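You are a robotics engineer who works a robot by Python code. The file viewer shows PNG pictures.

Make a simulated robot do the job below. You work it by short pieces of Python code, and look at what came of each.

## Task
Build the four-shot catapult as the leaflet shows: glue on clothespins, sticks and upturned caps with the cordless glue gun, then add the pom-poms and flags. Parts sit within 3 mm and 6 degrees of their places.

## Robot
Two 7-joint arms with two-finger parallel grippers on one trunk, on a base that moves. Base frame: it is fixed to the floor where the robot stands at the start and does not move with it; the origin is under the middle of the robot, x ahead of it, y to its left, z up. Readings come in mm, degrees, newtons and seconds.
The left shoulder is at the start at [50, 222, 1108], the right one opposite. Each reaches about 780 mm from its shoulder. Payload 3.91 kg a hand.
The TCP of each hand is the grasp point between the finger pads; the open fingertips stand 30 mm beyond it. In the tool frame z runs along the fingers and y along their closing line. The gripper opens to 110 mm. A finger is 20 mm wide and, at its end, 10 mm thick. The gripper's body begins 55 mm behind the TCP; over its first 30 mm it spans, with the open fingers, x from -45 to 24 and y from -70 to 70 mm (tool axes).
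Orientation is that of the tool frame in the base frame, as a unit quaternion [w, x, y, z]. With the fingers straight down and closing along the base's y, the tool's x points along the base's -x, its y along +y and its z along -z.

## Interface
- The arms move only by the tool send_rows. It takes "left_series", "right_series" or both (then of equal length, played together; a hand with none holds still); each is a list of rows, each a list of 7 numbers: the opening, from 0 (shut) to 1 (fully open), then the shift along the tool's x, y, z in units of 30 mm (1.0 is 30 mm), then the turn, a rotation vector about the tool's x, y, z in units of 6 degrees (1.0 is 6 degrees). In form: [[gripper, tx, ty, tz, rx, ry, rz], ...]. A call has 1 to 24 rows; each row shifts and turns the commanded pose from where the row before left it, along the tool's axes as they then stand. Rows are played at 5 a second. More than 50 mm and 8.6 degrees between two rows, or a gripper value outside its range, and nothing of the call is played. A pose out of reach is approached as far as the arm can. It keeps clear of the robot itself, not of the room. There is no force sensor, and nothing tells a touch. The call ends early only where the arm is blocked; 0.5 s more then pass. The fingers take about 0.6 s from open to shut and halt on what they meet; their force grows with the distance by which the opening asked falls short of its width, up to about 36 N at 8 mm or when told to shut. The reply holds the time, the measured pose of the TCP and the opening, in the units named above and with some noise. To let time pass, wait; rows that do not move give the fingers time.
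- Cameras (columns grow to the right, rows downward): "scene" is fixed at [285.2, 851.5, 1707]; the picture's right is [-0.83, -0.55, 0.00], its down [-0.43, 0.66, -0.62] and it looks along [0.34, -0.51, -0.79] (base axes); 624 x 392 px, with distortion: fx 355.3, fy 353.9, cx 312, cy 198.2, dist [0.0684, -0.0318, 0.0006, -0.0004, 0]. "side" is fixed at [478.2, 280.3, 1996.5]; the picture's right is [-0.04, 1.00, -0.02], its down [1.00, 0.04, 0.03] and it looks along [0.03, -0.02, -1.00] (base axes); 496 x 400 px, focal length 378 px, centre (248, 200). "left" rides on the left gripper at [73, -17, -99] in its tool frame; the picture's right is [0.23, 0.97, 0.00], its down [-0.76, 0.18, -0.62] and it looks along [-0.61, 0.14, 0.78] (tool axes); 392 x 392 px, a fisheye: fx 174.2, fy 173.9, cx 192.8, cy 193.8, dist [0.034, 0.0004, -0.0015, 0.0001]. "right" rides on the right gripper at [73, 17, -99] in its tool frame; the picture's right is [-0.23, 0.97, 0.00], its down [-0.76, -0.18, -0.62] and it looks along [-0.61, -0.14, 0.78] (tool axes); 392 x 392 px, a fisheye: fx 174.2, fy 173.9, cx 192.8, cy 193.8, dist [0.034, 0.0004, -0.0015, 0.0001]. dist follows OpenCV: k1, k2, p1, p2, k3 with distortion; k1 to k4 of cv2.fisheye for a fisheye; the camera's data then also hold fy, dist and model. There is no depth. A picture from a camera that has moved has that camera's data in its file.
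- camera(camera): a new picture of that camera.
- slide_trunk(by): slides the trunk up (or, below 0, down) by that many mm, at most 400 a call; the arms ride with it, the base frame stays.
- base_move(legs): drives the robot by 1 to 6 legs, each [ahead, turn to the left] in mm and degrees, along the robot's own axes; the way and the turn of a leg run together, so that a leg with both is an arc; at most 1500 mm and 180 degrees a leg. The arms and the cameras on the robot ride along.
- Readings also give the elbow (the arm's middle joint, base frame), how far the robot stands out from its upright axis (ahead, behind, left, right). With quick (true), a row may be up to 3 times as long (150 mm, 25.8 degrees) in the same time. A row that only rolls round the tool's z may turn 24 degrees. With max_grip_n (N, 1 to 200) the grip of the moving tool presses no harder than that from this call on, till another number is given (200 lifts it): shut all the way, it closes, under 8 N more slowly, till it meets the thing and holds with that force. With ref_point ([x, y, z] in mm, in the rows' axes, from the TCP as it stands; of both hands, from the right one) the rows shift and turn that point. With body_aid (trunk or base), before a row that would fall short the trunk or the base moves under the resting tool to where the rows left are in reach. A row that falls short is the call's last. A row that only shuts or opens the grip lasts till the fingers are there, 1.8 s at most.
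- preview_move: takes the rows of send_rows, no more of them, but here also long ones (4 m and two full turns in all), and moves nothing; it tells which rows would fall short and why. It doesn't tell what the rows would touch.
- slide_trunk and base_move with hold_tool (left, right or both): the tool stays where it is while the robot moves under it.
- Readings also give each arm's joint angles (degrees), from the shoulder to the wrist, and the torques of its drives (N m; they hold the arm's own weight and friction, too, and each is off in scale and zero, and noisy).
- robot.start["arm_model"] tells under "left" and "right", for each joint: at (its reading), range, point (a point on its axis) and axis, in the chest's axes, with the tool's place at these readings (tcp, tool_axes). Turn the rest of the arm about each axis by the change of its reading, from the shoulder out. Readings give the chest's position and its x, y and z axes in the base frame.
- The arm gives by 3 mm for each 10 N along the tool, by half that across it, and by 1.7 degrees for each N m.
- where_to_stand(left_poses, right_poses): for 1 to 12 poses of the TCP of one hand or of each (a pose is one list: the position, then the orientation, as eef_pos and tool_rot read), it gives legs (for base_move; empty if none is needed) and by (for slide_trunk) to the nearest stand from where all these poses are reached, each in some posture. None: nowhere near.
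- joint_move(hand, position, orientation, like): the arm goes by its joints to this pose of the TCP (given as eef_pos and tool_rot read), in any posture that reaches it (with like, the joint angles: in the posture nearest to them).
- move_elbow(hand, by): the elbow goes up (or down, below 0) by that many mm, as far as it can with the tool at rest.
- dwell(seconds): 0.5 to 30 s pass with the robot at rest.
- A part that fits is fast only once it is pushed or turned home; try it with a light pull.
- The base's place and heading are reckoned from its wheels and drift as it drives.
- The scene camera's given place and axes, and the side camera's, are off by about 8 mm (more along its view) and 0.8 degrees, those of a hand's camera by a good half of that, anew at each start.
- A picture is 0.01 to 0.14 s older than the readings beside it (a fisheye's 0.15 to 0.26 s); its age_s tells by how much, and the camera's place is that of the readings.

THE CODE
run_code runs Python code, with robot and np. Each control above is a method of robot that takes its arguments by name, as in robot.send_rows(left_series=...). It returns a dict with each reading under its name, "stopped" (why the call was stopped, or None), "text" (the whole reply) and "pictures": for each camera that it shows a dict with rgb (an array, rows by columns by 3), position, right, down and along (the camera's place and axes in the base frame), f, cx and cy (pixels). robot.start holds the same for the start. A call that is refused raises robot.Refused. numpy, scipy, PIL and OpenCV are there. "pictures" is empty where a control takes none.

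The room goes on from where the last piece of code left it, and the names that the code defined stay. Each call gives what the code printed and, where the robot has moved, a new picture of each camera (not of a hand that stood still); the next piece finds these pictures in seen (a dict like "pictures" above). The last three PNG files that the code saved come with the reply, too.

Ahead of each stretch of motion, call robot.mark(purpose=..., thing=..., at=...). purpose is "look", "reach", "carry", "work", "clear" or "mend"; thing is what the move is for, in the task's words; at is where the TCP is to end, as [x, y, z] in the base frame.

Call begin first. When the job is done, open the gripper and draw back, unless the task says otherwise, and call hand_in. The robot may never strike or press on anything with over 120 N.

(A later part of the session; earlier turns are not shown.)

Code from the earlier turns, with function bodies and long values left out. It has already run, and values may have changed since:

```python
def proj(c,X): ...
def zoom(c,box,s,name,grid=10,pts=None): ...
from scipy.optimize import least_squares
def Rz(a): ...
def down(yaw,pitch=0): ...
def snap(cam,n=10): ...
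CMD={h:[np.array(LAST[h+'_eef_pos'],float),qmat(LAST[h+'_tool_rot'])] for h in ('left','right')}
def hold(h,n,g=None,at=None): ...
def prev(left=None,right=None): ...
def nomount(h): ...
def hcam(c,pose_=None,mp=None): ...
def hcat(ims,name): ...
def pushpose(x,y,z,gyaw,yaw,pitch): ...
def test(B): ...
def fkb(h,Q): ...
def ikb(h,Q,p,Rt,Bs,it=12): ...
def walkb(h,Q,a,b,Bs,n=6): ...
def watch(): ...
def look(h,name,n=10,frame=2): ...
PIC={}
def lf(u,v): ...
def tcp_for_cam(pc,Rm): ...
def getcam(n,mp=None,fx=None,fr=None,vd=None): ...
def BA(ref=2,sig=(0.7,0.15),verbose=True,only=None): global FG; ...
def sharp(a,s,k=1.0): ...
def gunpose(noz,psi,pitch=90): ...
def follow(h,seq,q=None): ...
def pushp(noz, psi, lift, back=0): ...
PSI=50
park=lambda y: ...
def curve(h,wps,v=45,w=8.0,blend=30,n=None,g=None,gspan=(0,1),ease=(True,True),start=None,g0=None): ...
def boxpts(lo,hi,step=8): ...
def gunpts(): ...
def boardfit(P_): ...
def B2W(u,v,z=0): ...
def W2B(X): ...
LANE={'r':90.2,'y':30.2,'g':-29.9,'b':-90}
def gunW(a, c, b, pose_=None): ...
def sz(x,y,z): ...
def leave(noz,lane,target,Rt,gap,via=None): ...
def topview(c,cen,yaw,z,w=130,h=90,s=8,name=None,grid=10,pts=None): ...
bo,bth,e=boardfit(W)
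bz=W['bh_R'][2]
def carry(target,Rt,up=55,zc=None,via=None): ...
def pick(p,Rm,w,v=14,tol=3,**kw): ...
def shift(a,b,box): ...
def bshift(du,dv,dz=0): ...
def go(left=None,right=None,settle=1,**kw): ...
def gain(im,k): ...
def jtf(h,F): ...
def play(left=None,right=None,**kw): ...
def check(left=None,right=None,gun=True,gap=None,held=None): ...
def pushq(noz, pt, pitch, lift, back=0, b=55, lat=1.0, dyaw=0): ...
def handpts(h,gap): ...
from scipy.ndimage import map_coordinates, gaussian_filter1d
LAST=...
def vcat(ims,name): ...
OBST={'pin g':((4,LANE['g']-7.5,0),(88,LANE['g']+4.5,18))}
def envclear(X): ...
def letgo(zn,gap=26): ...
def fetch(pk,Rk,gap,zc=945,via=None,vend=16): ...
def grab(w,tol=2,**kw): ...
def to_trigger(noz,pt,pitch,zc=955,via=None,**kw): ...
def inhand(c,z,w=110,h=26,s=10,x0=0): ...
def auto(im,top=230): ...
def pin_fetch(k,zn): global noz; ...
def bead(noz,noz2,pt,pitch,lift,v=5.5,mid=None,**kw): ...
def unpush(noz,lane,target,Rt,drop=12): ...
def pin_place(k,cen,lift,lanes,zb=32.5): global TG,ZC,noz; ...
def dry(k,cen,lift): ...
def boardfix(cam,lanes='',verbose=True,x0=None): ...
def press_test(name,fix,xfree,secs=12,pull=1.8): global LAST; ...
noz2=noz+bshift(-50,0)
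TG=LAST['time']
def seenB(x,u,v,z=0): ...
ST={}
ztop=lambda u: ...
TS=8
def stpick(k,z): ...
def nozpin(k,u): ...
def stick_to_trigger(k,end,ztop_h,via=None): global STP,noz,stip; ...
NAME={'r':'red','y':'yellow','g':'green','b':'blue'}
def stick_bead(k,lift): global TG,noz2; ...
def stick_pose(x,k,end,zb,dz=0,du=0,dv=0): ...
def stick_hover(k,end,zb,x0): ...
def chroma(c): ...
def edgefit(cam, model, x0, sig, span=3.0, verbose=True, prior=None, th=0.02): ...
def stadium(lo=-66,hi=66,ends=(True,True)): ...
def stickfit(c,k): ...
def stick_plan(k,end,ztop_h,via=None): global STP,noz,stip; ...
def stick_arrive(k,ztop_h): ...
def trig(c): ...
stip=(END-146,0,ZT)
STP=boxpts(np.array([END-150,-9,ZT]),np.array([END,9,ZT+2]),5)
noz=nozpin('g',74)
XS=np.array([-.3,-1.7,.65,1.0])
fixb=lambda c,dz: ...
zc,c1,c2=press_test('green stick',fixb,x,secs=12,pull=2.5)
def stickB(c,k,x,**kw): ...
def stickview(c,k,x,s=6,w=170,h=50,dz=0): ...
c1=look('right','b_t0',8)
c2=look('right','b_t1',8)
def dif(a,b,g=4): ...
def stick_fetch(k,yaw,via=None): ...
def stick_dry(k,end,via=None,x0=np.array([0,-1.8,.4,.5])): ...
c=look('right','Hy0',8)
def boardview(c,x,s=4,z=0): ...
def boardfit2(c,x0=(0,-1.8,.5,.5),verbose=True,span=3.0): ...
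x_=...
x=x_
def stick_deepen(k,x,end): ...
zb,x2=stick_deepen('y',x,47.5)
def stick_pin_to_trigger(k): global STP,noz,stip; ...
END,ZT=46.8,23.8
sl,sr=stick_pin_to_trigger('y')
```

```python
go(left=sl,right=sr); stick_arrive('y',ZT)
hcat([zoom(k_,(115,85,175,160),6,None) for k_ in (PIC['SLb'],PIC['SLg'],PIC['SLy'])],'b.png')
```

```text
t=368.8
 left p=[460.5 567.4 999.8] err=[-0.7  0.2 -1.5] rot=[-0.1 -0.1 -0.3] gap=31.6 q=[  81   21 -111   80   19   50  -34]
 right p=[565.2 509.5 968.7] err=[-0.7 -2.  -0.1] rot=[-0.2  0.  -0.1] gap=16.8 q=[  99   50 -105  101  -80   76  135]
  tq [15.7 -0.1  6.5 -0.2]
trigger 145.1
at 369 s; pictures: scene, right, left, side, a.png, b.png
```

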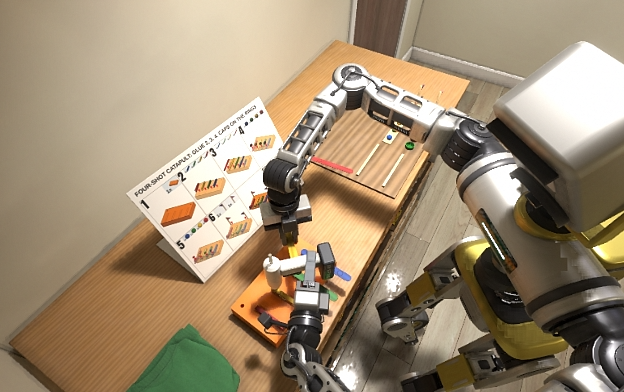

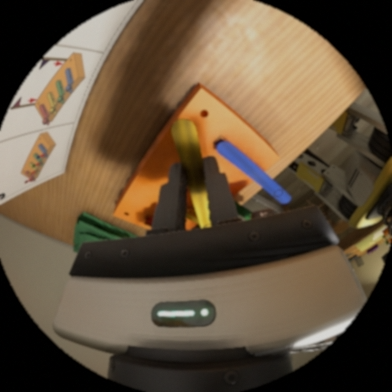

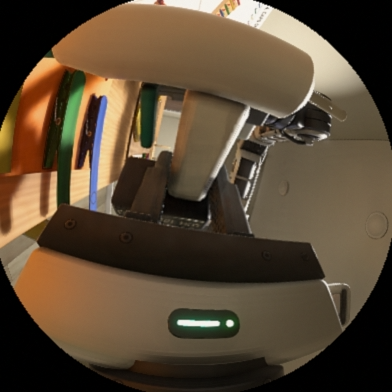

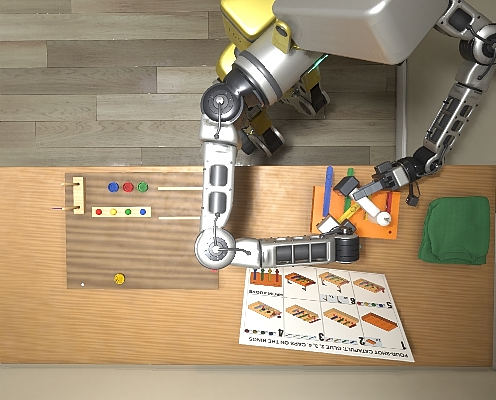

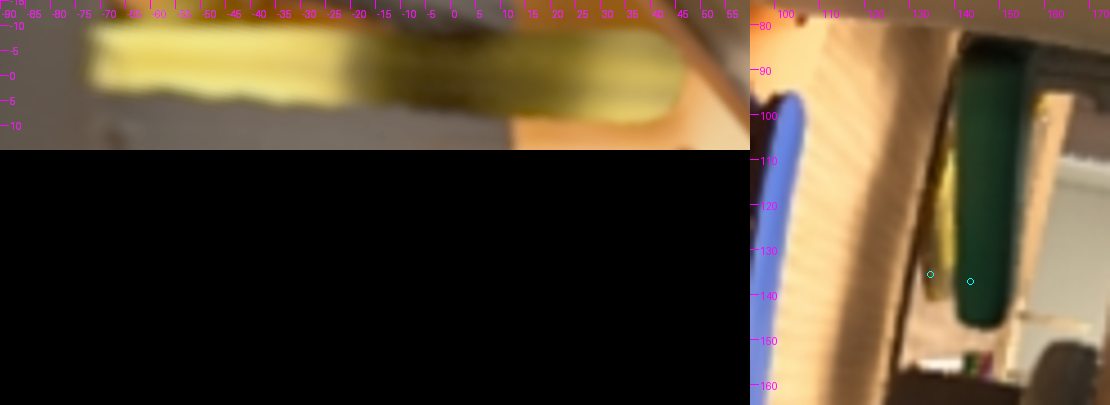

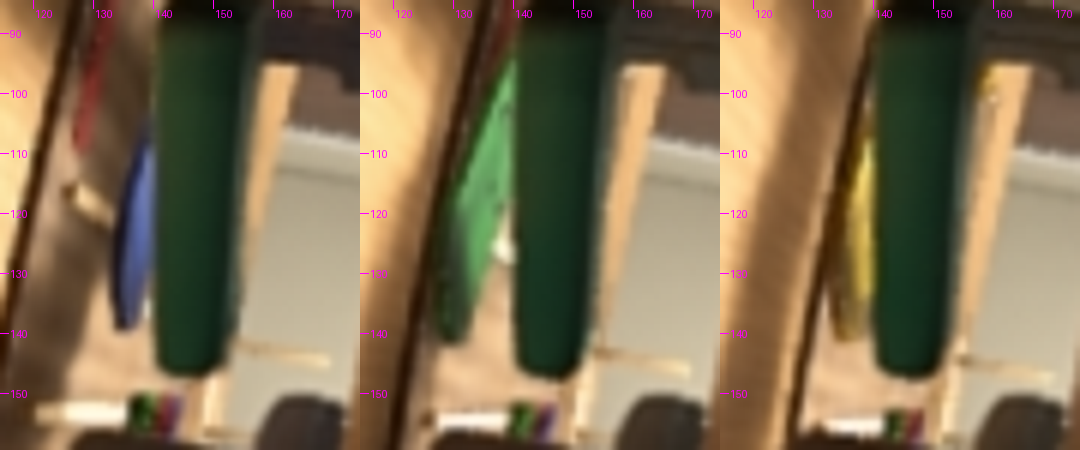

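```python
stick_bead('y',8.7)
XS=x2.copy()
sl,sr=stick_hover('y',END,ZT+2,XS)
cs=snap('scene',6)
uv=proj(cs,[B2W(48,30,15)])[0]; x0,y0=int(uv[0]),int(uv[1])
hcat([zoom(cs,(x0-45,y0-40,x0+35,y0+30),7,None),zoom(PIC['tl'],(95,75,175,165),5.4,None)],'a.png')
```

```text
t=370.0
 right p=[565.2 511.4 979.7] err=[-0.7 -0.1 -2.8] rot=[-0.6 -0.2 -0.1] gap=16.8 q=[ 100   50 -104  101  -79   78  136]
  tq [17.7 -0.3  7.7 -0.4]
trigger at 156.6
t=372.5
 left p=[ 408.4  570.4 1005.5] err=[-0.8  2.3 -0.2] rot=[ 0.1 -0.2 -0.1] gap=31.6 q=[  82   31 -112   94   18   46  -36]
 right p=[512.8 511.6 984.6] err=[-1.1 -0.7 -2.3] rot=[-0.6 -0.2 -0.1] gap=16.8 q=[ 102   48 -105  110  -80   76  146]
  tq [16.6 -1.6  7.9  0.2]
trigger at 158.2
15 rows {'l below': (21, 0), 'l pin g': (46, 0), 'l pin r': (41, 1), 'l pin y': (2, 1), 'l pin b': (57, 0), 'l stick b': (40, 1), 'l stick g': (38, 0), 'r below': (23, 14), 'r pin g': (35, 14), 'r pin r': (35, 14), 'r pin y': (4, 14), 'r pin b': (45, 6), 'r stick b': (36, 7), 'r stick g': (25, 10), 'hands': (9, 0, array([-103.,    9.,   26.]))}
at 373 s; pictures: scene, right, left, side, a.png
```

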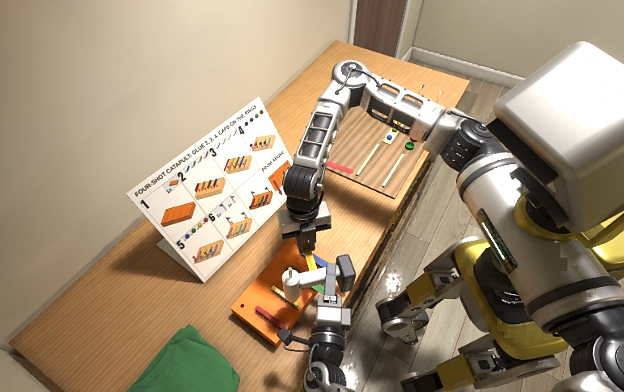

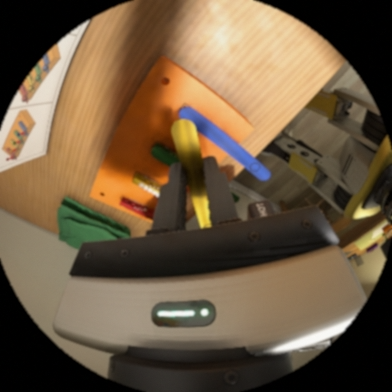

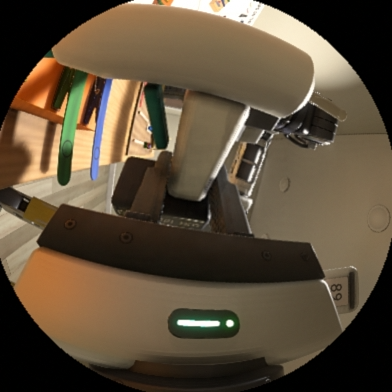

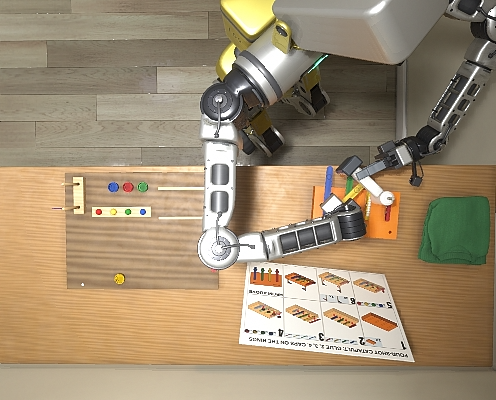

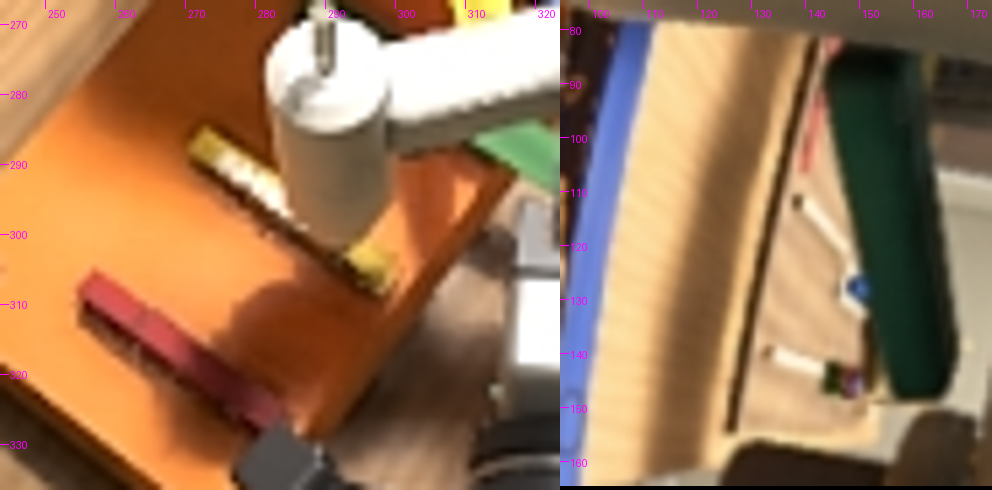

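```python
def stick_hover(k,end,zb,x0):
    hov,Rp_=stick_pose(x0,k,end,zb,dz=3.5,dv=0)
    p,Rm=CMD['right']; lat=Rz(PSI)[:,1]
    sr=curve('right',[(p-3*lat+[0,0,-11],None),(p-20*lat+[0,0,-11],None)],v=[8,12],blend=4,ease=(True,False))
    sl=hold('left',2)+curve('left',[gunpose(noz2+[-12,14,28],PSI),gunpose(noz2+[-80,70,70],PSI),park(B2W(0,LANE[k])[1])],v=[18,40,40])
    sr+=hold('right',1,at=sr[-1][:2])
    sr+=curve('right',[(hov+[10,-35,40],Rp_),(hov+[0,0,24],None),(hov,None)],v=[22,18,11],w=8.3,start=sr[-1],blend=14)
    check(sl,sr,gap=17,held=STP)
    robot.mark(purpose='carry',thing=NAME[k]+' stick',at=[float(a) for a in hov-[0,0,3.5]])
    return sl,sr
sl,sr=stick_hover('y',END,ZT+2,XS)
go(left=sl,right=sr,settle=2)
c=look('right','Hy',8); x=boardfit2(c,XS)
vcat([auto(inhand(k_,ZT,150,30,6,x0=-15)) for k_ in (PIC['S3y'],c)]+[stickview(c,'y',x,w=170,h=36,dz=3.5,s=5.3)],'a.png')
```

```text
16 rows {'l below': (21, 0), 'l pin g': (46, 0), 'l pin r': (41, 1), 'l pin y': (2, 1), 'l pin b': (57, 0), 'l stick b': (40, 1), 'l stick g': (38, 0), 'r below': (17, 15), 'r pin g': (34, 15), 'r pin r': (35, 15), 'r pin y': (0, 15), 'r pin b': (44, 7), 'r stick b': (36, 7), 'r stick g': (24, 11), 'hands': (9, 0, array([-103.,    9.,   26.]))}
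t=376.2
 left p=[ 259.5  677.1 1096.8] err=[-2.3  0.8 -1.7] rot=[-0.1 -0.1 -0.1] gap=31.6 q=[ 102   64 -120  107    9   66  -22]
 right p=[495.1 616.7 923. ] err=[-1.6 -1.8 -0.3] rot=[-0.1  0.3 -0.1] gap=16.8 q=[  92   23 -105   83  -81   75  104]
  tq [18.9 -0.1  6.1  0.6]
board2: du 1.1 dv -2.5 dth 0.78 dz 0.5 n 130 holes [16, 8] med px 0.27
at 376 s; pictures: scene, right, left, side, a.png
```

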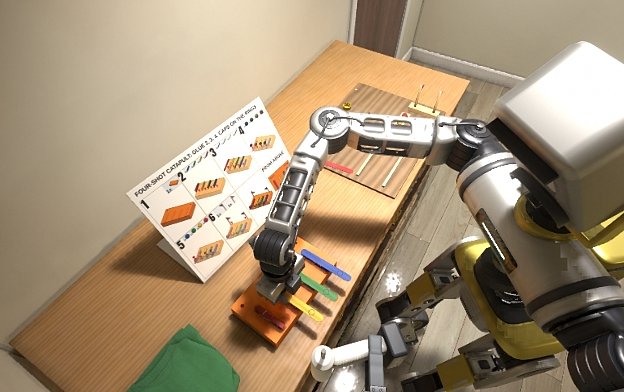

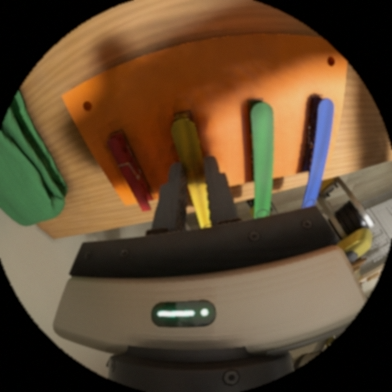

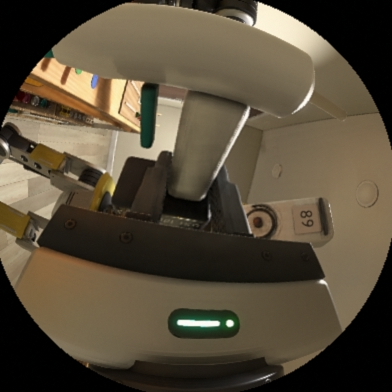

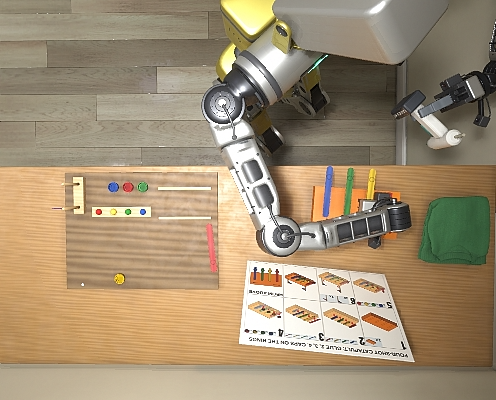

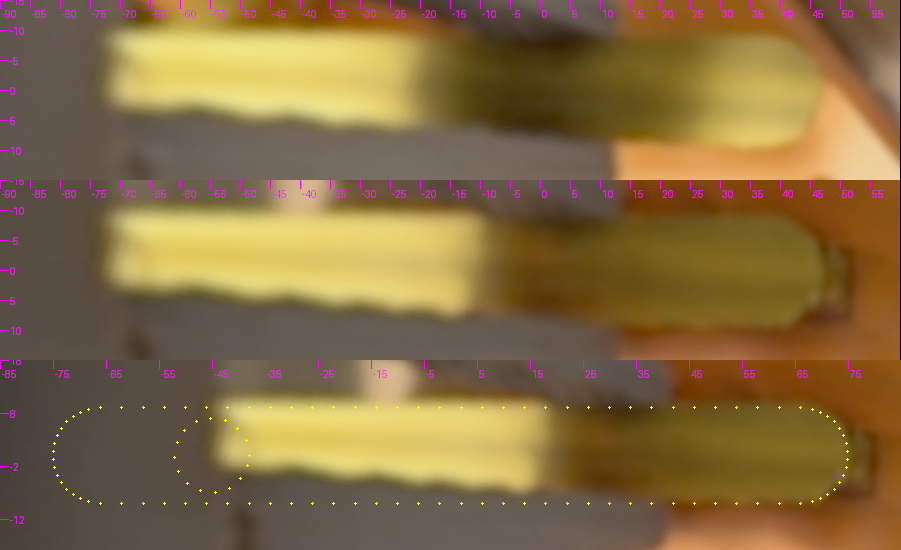

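```python
def stick_press(k,x,dv=0,dyaw=0,du=0):
    global zc,c1,c2
    tp,Rp=stick_pose(x,k,END,ZT+2,dz=-4.2,dv=dv,du=du); Rp=Rz(dyaw)@Rp; print(tp-CMD['right'][0])
    go(right=curve('right',[(tp+[0,0,5.5],Rp),(tp,None)],v=[3,5.5],blend=0,ease=False),settle=0)
    print('glue age',LAST['time']-TG)
    xf=x.copy(); xf[2]-=dyaw*0
    zc,c1,c2=press_test(NAME[k]+' stick',lambda c,dz: boardfit2(c,x+[0,0,0,dz]),x,secs=12,pull=2.3)
    PIC[k+'_pressed'],PIC[k+'_pulled']=c1,c2
    hcat([zoom(dif(c1,c2),(40,20,360,240),2,None,grid=0)],'b.png')
    stickview(c2,k,boardfit2(c2,x+[0,0,0,2],verbose=False),w=170,h=36).save('a.png')
stick_press('y',x,dv=-.3,dyaw=.5)
```

```text
[ 0.12627728 -0.90663542 -8.0535356 ]
t=376.9
 right p=[494.9 615.4 919.3] err=[-1.9 -2.2  4. ] rot=[ 0.   0.1 -0.1] gap=16.8 q=[  92   24 -105   83  -82   75  104]
  tq [13.7  0.1  4.3  0.1]
glue age 4.399999999999977
board2: du 1.4 dv -2.3 dth 0.77 dz -3.1 n 130 holes [16, 7] med px 0.28
contact at 918.9 pressed 3.7 [14.93, 0.22, 4.1]
t=390.0
 right p=[494.7 615.2 919.5] err=[-2.1 -2.4 -1.7] rot=[ 0.   0.3 -0.1] gap=16.8 q=[  92   24 -105   84  -82   75  104]
  tq [21.   0.2  8.  -0.3]
board2: du 1.6 dv -2.3 dth 0.86 dz 2.9 n 128 holes [16, 6] med px 0.29
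hand rose from the board by -0.10 mm
at 390 s; pictures: scene, right, side, b.png, a.png
```

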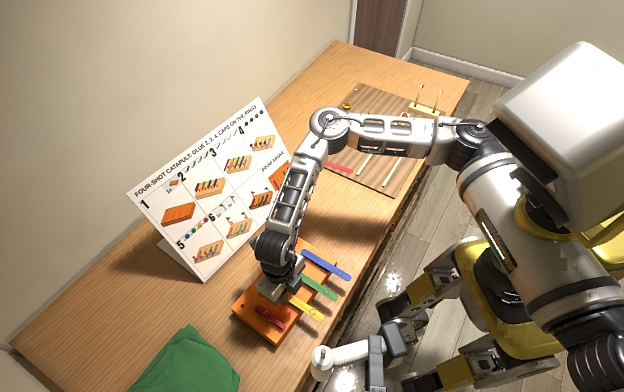

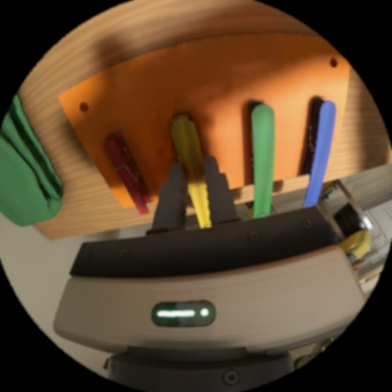

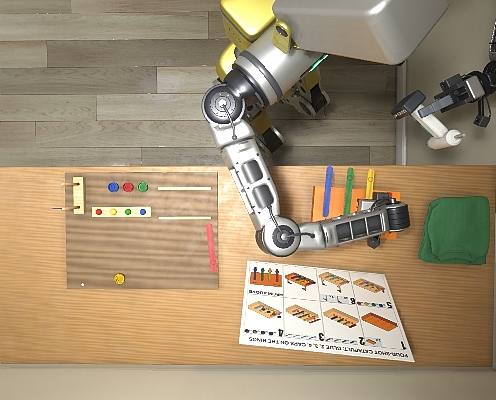

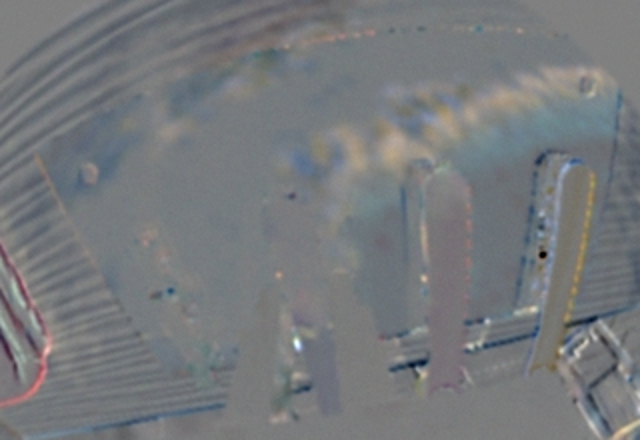

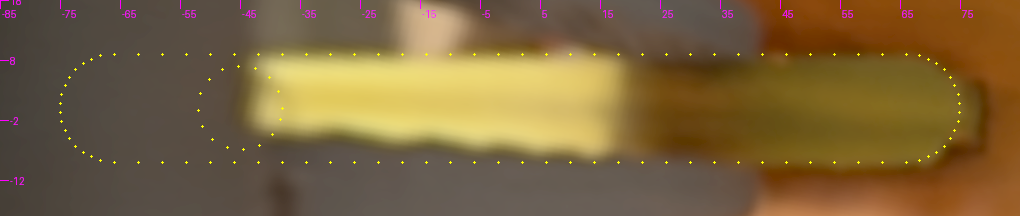

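```python
OBST['stick y']=((-62,21,11),(88,39.5,27))
robot.mark(purpose='clear',thing='yellow stick',at=[float(a) for a in CMD['right'][0]])
letgo(zc,26)
c=look('right','rel_y',8)
ST['r']=[np.array([659.0,165.6]),-170.3]
pk=stpick('r',877.5); print(pk); p=CMD['right'][0]
def via3(p0,p1,y0,y1,z,bow=(0,0)):
    return [(np.r_[p0[:2]+(p1[:2]-p0[:2])*f+np.array(bow)*4*f*(1-f),z],down(y0+(y1-y0)*f)) for f in (1/3,2/3)]
s=stick_fetch('r',9.7,via=via3(p,pk,-180,9.7,965,bow=(-15,0))); check(None,s); prev(right=s)
print(robot.start['arm_model']['right'][-1] if isinstance(robot.start['arm_model']['right'],list) else robot.start['arm_model']['right'].keys())
```

```text
t=390.5
 right p=[494.7 615.2 919.4] err=[-2.1 -2.4  0.5] rot=[-0.1  0.3 -0.1] gap=16.8 q=[  92   24 -105   84  -82   75  104]
  tq [20.3 -0.4  7.2 -0.2]
t=391.1
 right p=[494.9 615.6 919.6] err=[-1.9 -2.   0.7] rot=[-0.1  0.3 -0.1] gap=25.6 q=[  92   24 -105   84  -82   75  104]
  tq [18.9  0.   6.5  0. ]
[632.38600633 161.05078675 877.5       ]
28 rows {'r below': (23, 0), 'r pin g': (29, 0), 'r pin r': (31, 0), 'r pin y': (6, 0), 'r pin b': (37, 6), 'r stick b': (29, 6), 'r stick g': (25, 0), 'r stick y': (1, 0)}
every row is in reach
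dict_keys(['at', 'range', 'point', 'axis', 'slides', 'tcp', 'tool_axes'])
at 391 s; pictures: scene, right, side
```

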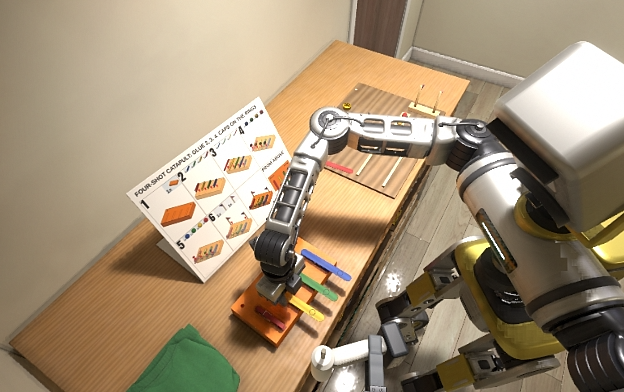

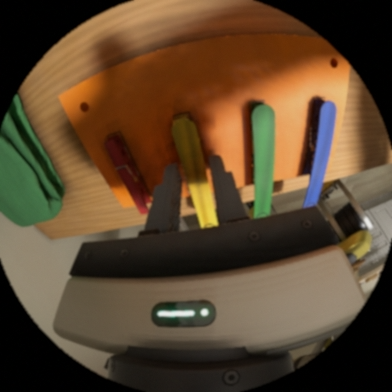

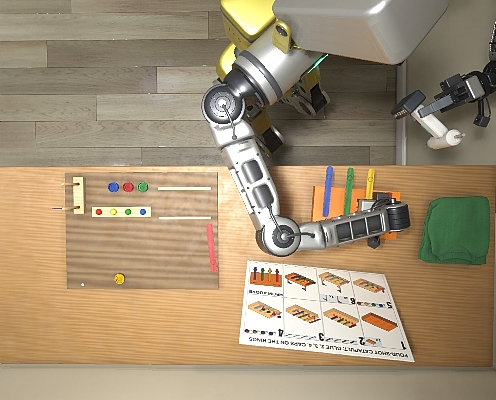

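```python
robot.mark(purpose='reach',thing='red stick',at=[float(a) for a in pk])
go(right=s,settle=2)
c=look('right','Sr',8); xr_=stickfit(c,'r')
auto(topview(hcam(c),xr_[:2],xr_[3],xr_[2],190,60,5)).save('a.png')
```

```text
t=397.9
 right p=[630.9 159.3 905.3] err=[-1.5 -1.8 -0.2] rot=[-0.1  0.1 -0.2] gap=33.8 q=[ 101  112 -113  116  -99   81 -138]
  tq [ 2.2 -1.9  6.4  1.8]
fit [ 659.81  166.19  849.07 -170.05] n 100 / 100 med px 0.12
at 398 s; pictures: scene, right, side, a.png
```

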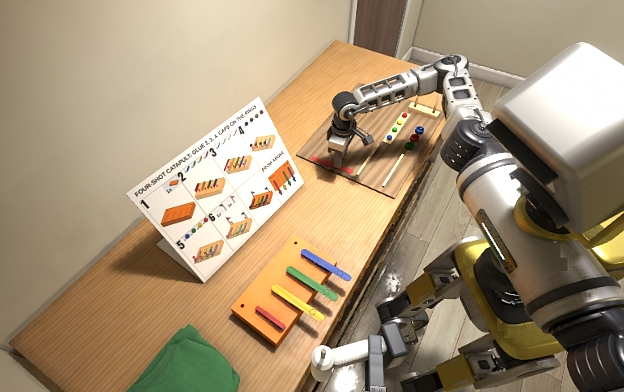

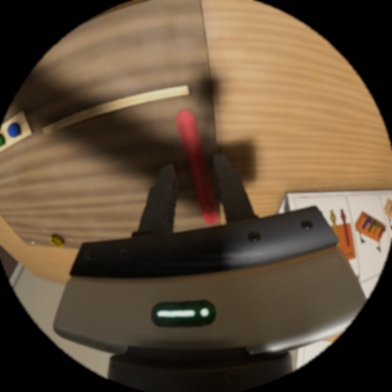

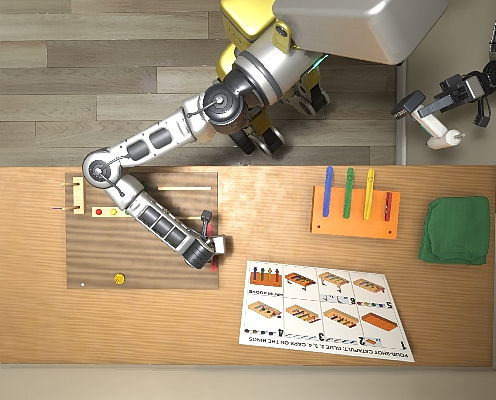

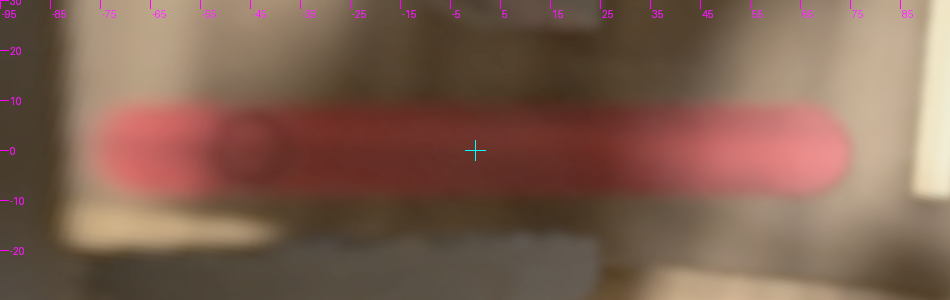

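```python
ST['r']=[xr_[:2].copy(),xr_[3]]
pk=stpick('r',876.8); Rk=down(xr_[3]+180)
go(right=curve('right',[(pk+[0,0,8],Rk),(pk,None)],v=[13,6],blend=0,ease=False,g=26/110,gspan=(0,.6)))
grab(16.8)
c=look('right','Sr3',8)
vcat([auto(inhand(k_,28,150,30,6,x0=-15)) for k_ in (PIC['Sg3'],c)],'a.png')
s=stick_dry('r',47.5,via=via3(pk,B2W(45,40),10,-180,962,bow=(-25,0)),x0=np.array([1.4,-2.3,.8,.6]))
```

```text
t=398.9
 right p=[630.4 159.6 879.3] err=[-2.8 -1.9  2.5] rot=[-0.1  0.1  0. ] gap=25.5 q=[  99  110 -117  114 -101   74 -137]
  tq [ 0.9 -2.   4.6  1.6]
t=399.4
 right p=[630.5 159.9 879.3] err=[-2.7 -1.6  2.5] rot=[-0.1  0.1  0. ] gap=17.0 q=[  99  110 -117  114 -101   74 -137]
  tq [ 1.7 -2.2  5.   1.3]
32 rows {'r leaflet': (72, 7), 'r below': (11, 0), 'r pin g': (35, 21), 'r pin r': (0, 31), 'r pin y': (33, 31), 'r pin b': (33, 18), 'r stick b': (25, 17), 'r stick g': (26, 21), 'r stick y': (24, 27)}
every row is in reach
at 399 s; pictures: scene, right, side, a.png
```

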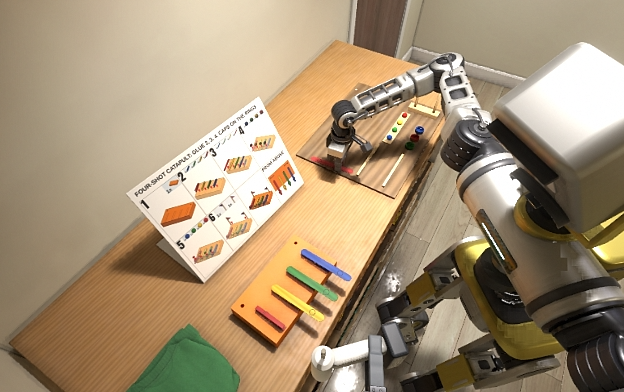

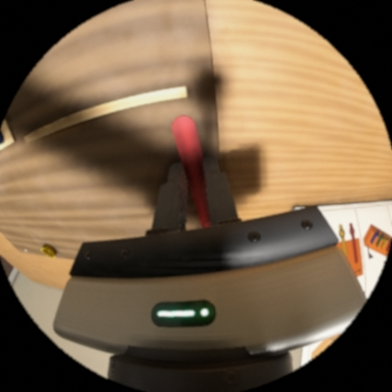

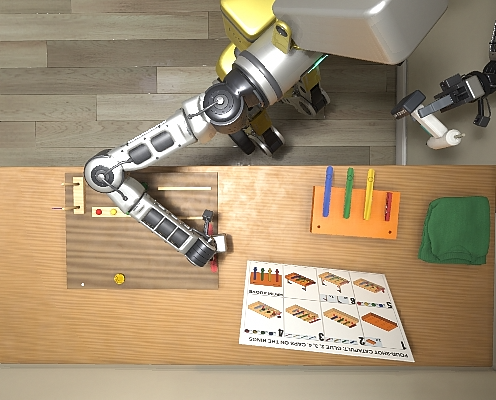

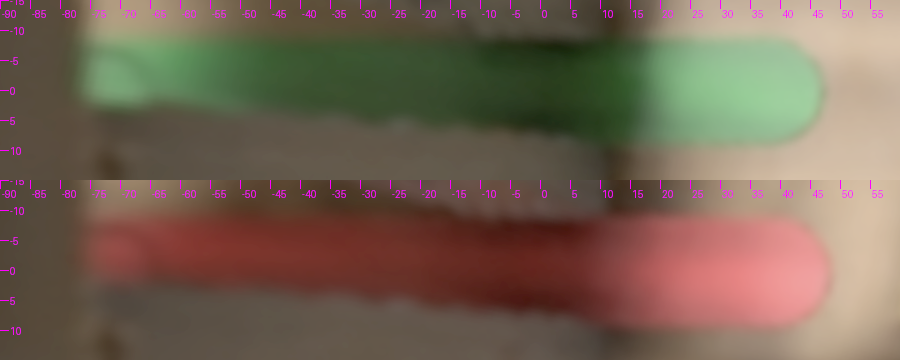

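```python
go(right=s,settle=2)
c=look('right','Hr0',8); x=boardfit2(c,[1.4,-2.3,.8,.6])
vcat([auto(inhand(k_,28,150,30,6,x0=-15)) for k_ in (PIC['Sr3'],c)],'a.png'); boardview(c,x,s=3.4).save('b.png')
```

```text
t=406.7
 right p=[494.3 676.4 929.9] err=[-2.7 -1.7 -1.9] rot=[-0.2 -0.1 -0.1] gap=17.0 q=[  91   11 -103   65  -79   78   98]
  tq [21.   0.4  5.9 -0.2]
board2: du 1.9 dv -2.4 dth 0.70 dz 1.4 n 100 holes [16, 0] med px 0.27
at 407 s; pictures: scene, right, side, a.png, b.png
```

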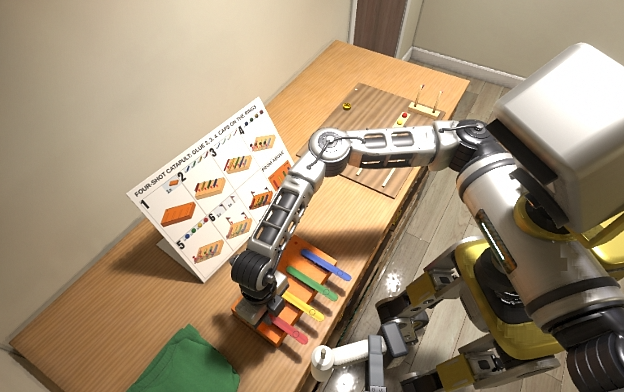

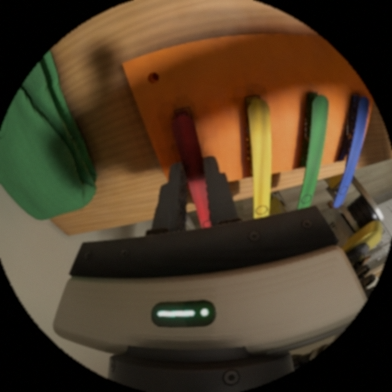

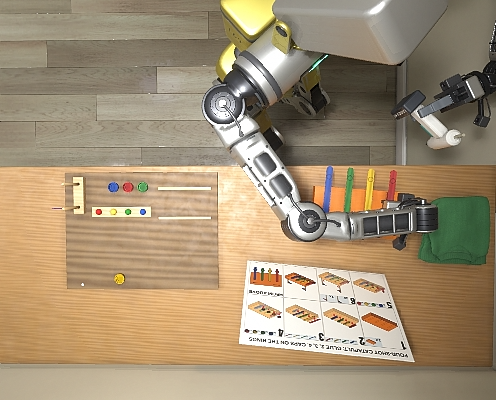

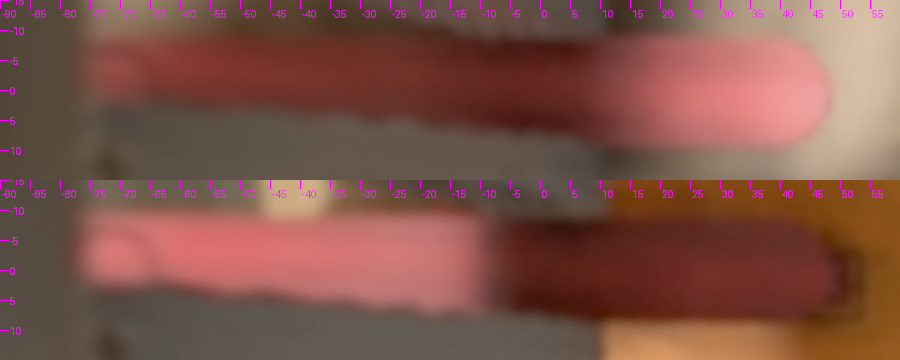

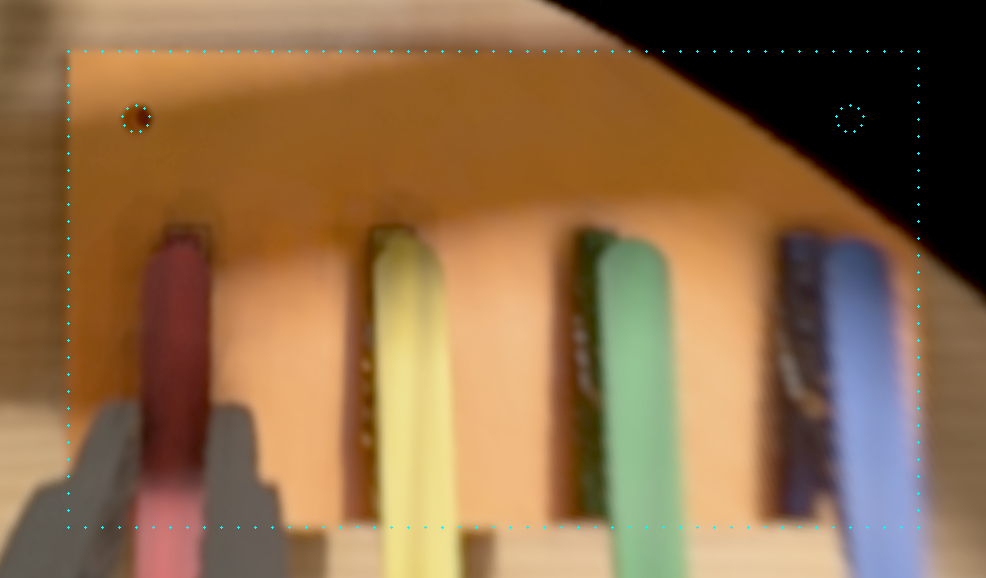

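```python
CMD['right'][0]=CMD['right'][0]+[-1.8,0,-.8]; x=x+[-1.8,0,0,-.8]
zb,x2=stick_deepen('r',x,48.3)
```

```text
[ 0.14951206 -0.03819225 -7.29503989]
t=407.6
 right p=[495.  677.  923.6] err=[-0.3 -1.1 -0.1] rot=[-0.2 -0.1  0. ] gap=17.0 q=[  91   11 -104   64  -79   78   98]
  tq [19.3 -0.2  5.5 -0.7]
t=409.0
 right p=[494.2 677.1 920.5] err=[-0.7 -1.   1.1] rot=[-0.2 -0.1  0. ] gap=22.0 q=[  90   11 -104   64  -79   77   98]
  tq [20.3 -0.3  5.5 -0.2]
t=409.6
 right p=[494.4 677.2 920.3] err=[-0.5 -0.9  0.9] rot=[-0.2 -0.1  0. ] gap=17.2 q=[  90   11 -104   64  -79   77   98]
  tq [20.3  0.1  6.   0.1]
board2: du -0.8 dv -2.7 dth 0.46 dz 0.6 n 102 holes [16, 0] med px 0.24
stick bottom at tool z 25.55719969918788
at 410 s; pictures: scene, right, side, a.png
```

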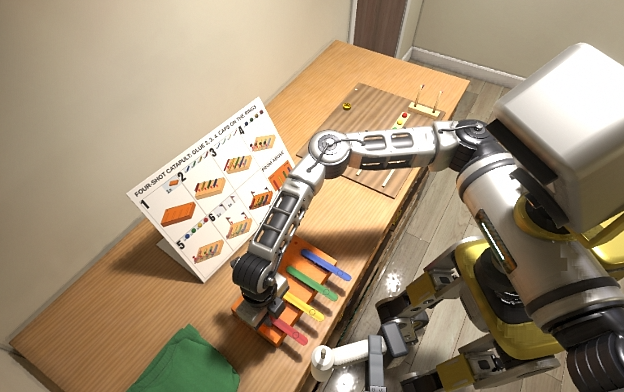

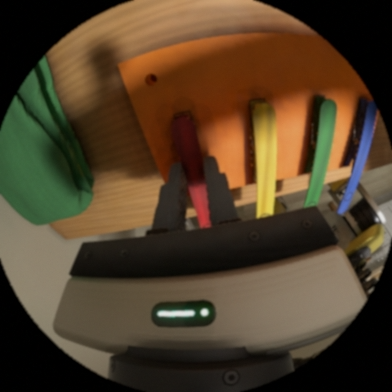

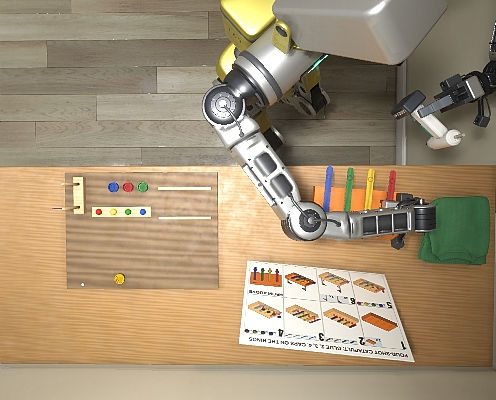

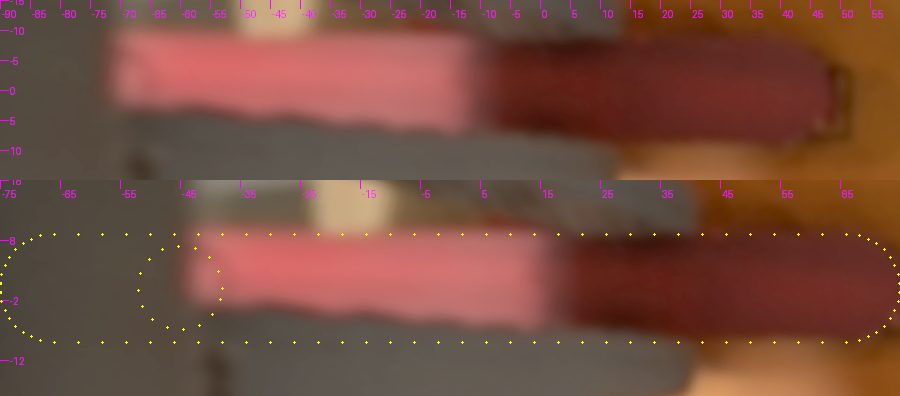

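```python
END,ZT=47.6,23.6
sl,sr=stick_pin_to_trigger('r')
```

```text
13 rows {'l below': (17, 12), 'l pin g': (44, 11), 'l pin r': (0, 11), 'l pin y': (43, 11), 'l pin b': (65, 11), 'l stick b': (58, 12), 'l stick g': (35, 11), 'l stick y': (35, 11), 'r below': (21, 0), 'r pin g': (43, 6), 'r pin r': (3, 0), 'r pin y': (33, 0), 'r pin b': (64, 7), 'r stick b': (56, 7), 'r stick g': (33, 5), 'r stick y': (25, 3), 'hands': (12, 12, array([-102.,    9.,   24.]))}
9 rows {'l below': (47, 8), 'l pin g': (74, 8), 'l pin r': (27, 8), 'l pin y': (62, 8), 'l pin b': (89, 8), 'l stick b': (80, 8), 'l stick g': (65, 8), 'l stick y': (53, 8), 'r below': (21, 0), 'r pin g': (43, 6), 'r pin r': (3, 0), 'r pin y': (33, 0), 'r pin b': (64, 7), 'r stick b': (56, 7), 'r stick g': (33, 5), 'r stick y': (25, 3), 'hands': (34, 8, array([-102.,   -9.,   24.]))}
every row is in reach
at 410 s; pictures: scene, side
```

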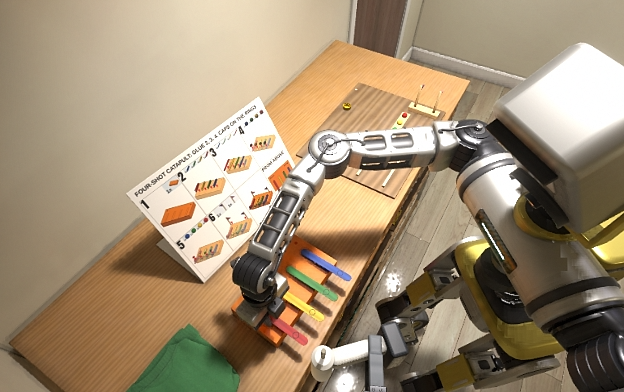

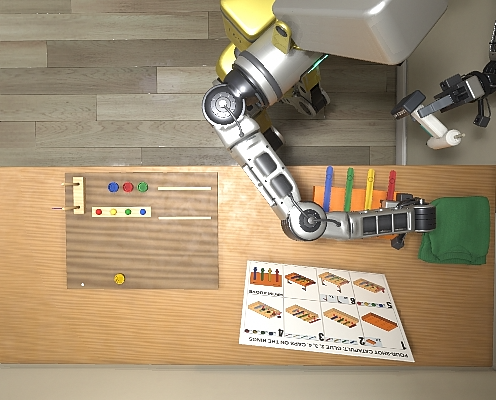

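```python
go(left=sl,right=sr); stick_arrive('r',ZT)
hcat([zoom(k_,(115,85,175,160),6,None) for k_ in (PIC['SLb'],PIC['SLy'],PIC['SLr'])],'b.png')
```

```text
t=412.6
 left p=[ 460.2  628.  1000.1] err=[-1.9  0.8 -1.2] rot=[ 0.2 -0.4 -0.1] gap=31.6 q=[  83   22 -114   70   20   61  -32]
 right p=[566.4 570.6 969.8] err=[ 0.2 -1.4  1.1] rot=[-0.3 -0.1  0.1] gap=17.2 q=[  99   38 -106   88  -76   75  133]
  tq [18.  -0.7  6.8 -0.4]
trigger 145.0
at 413 s; pictures: scene, right, left, side, a.png, b.png
```

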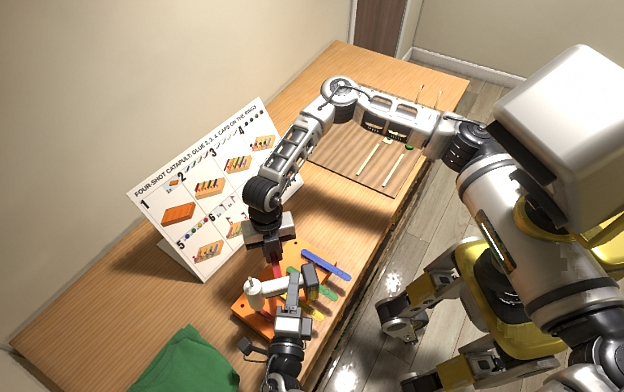

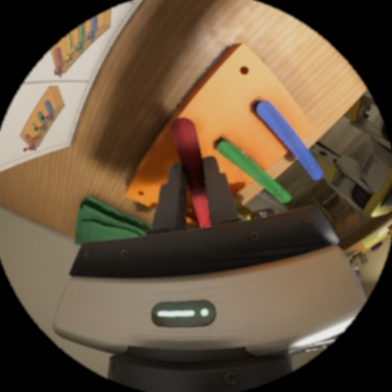

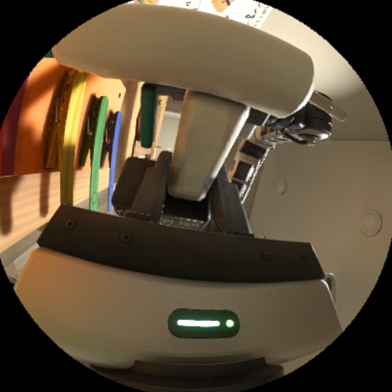

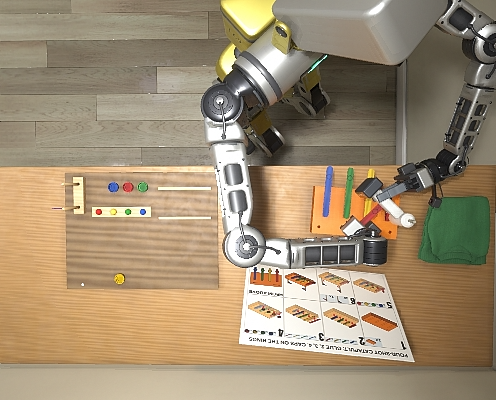

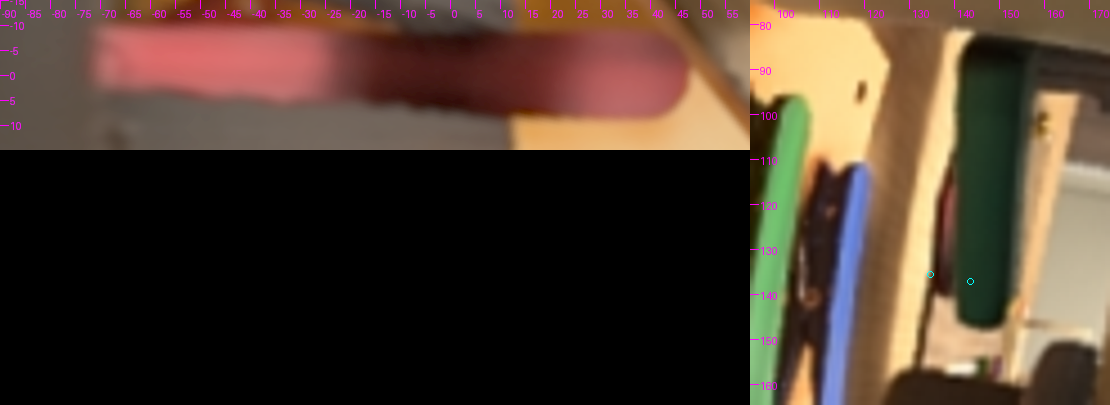

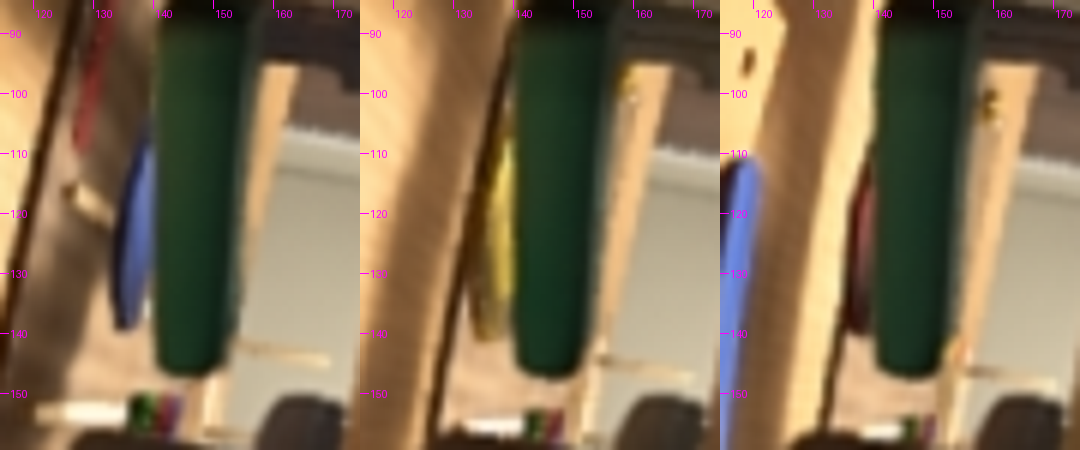

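```python
stick_bead('r',8.2)
XS=np.array([-.4,-2.6,.55,.6])
sl,sr=stick_hover('r',END,ZT+2,XS); prev(sl,sr)
cs=snap('scene',6)
uv=proj(cs,[B2W(48,90,15)])[0]; x0,y0=int(uv[0]),int(uv[1])
hcat([zoom(cs,(x0-45,y0-40,x0+35,y0+30),7,None),zoom(PIC['tl'],(95,75,175,165),5.4,None)],'a.png')
```

```text
t=413.9
 right p=[566.4 572.1 982.7] err=[0.2 0.1 0.8] rot=[-0.7 -0.3  0.2] gap=17.2 q=[ 100   38 -105   88  -76   77  134]
  tq [20.3  0.5  8.  -0.6]
trigger at 159.5
t=416.5
 left p=[ 408.4  628.3 1004.3] err=[-1.7  0.2 -1.4] rot=[ 0.1 -0.3 -0. ] gap=31.6 q=[  85   32 -115   84   18   58  -34]
 right p=[513.9 571.8 985.2] err=[-0.3 -1.1 -1.2] rot=[-0.6 -0.3  0.3] gap=17.2 q=[ 102   36 -105   97  -77   75  144]
  tq [19.1  0.   7.8 -1.1]
trigger at 158.4
16 rows {'l below': (21, 0), 'l wall': (49, 15), 'l pin g': (58, 0), 'l pin r': (2, 1), 'l pin y': (45, 0), 'l pin b': (84, 0), 'l stick b': (60, 0), 'l stick g': (40, 1), 'l stick y': (37, 0), 'r below': (16, 15), 'r pin g': (45, 6), 'r pin r': (0, 15), 'r pin y': (32, 11), 'r pin b': (54, 3), 'r stick b': (46, 2), 'r stick g': (35, 7), 'r stick y': (23, 11), 'hands': (9, 0, array([-102.,    9.,   26.]))}
every row is in reach
at 416 s; pictures: scene, right, left, side, a.png
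```

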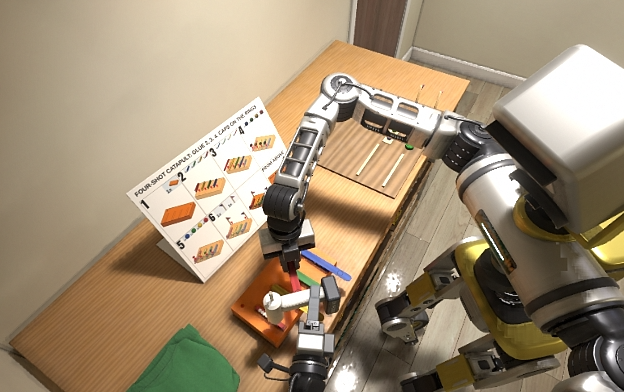

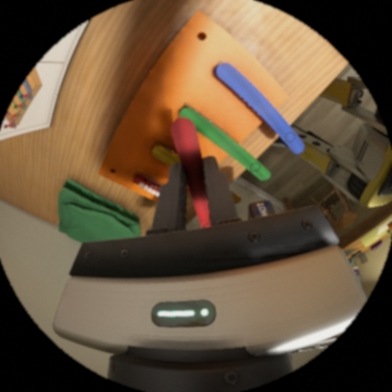

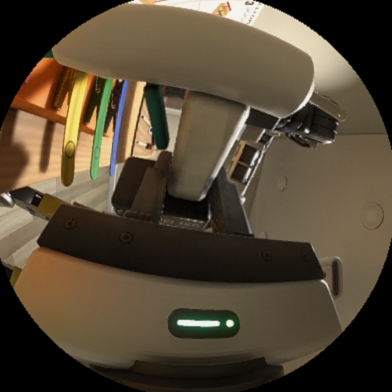

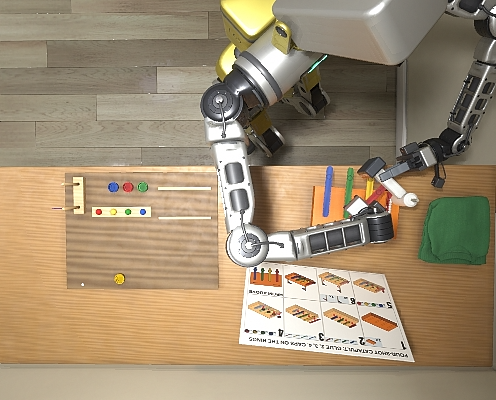

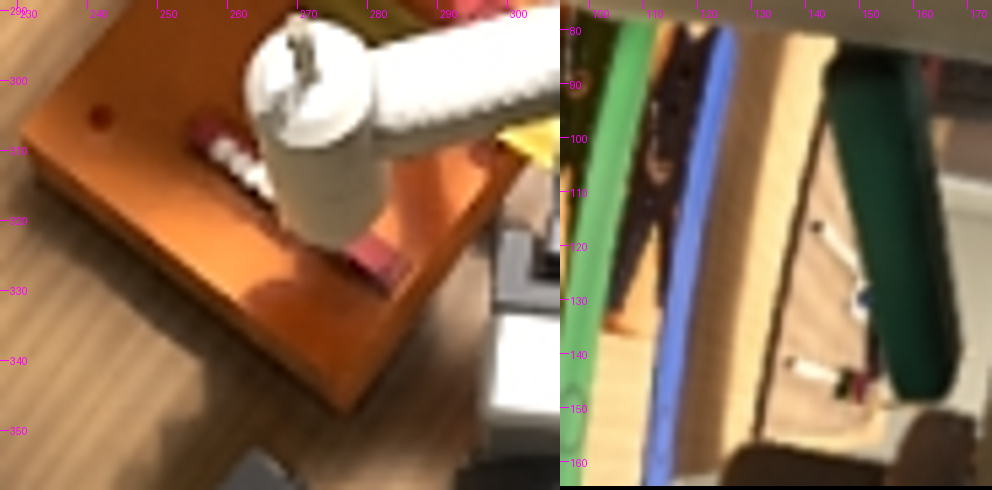

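```python
sl=hold('left',2)+curve('left',[gunpose(noz2+[-12,14,28],PSI),gunpose(noz2+[-80,50,70],PSI),park(B2W(0,LANE['y'])[1])],v=[18,40,40])
check(sl,sr,gap=17,held=STP); check(sl[4:],sr[4:],gap=17,held=STP)
go(left=sl,right=sr,settle=2)
c=look('right','Hr',8); x=boardfit2(c,XS)
vcat([auto(inhand(k_,ZT,150,30,6,x0=-15)) for k_ in (PIC['S3r'],c)]+[stickview(c,'r',x,w=170,h=36,dz=3.5,s=5.3)],'a.png')
```

```text
16 rows {'l below': (21, 0), 'l pin g': (58, 0), 'l pin r': (2, 1), 'l pin y': (45, 0), 'l pin b': (84, 0), 'l stick b': (60, 0), 'l stick g': (40, 1), 'l stick y': (37, 0), 'r below': (16, 15), 'r pin g': (45, 6), 'r pin r': (0, 15), 'r pin y': (32, 11), 'r pin b': (54, 3), 'r stick b': (46, 2), 'r stick g': (35, 7), 'r stick y': (23, 11), 'hands': (9, 0, array([-102.,    9.,   26.]))}
12 rows {'l below': (60, 0), 'l pin r': (47, 0), 'l pin y': (88, 0), 'l stick g': (80, 0), 'l stick y': (79, 0), 'r below': (16, 11), 'r pin g': (45, 2), 'r pin r': (0, 11), 'r pin y': (32, 7), 'r pin b': (54, 0), 'r stick b': (46, 0), 'r stick g': (35, 3), 'r stick y': (23, 7), 'hands': (51, 0, array([-102.,    9.,   24.]))}
t=420.2
 left p=[ 260.7  678.1 1096.4] err=[-1.1  1.8 -2.1] rot=[-0.1 -0.2 -0.2] gap=31.6 q=[ 104   64 -121  108   10   66  -22]
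 right p=[496.2 676.6 922.6] err=[ 1.1 -1.3 -0.3] rot=[-0.3  0.1 -0.2] gap=17.2 q=[  90   12 -103   65  -79   78   98]
  tq [19.7 -0.4  5.3 -0.8]
board2: du -0.2 dv -1.6 dth 0.87 dz 0.5 n 101 holes [16, 0] med px 0.29
at 420 s; pictures: scene, right, left, side, a.png
```

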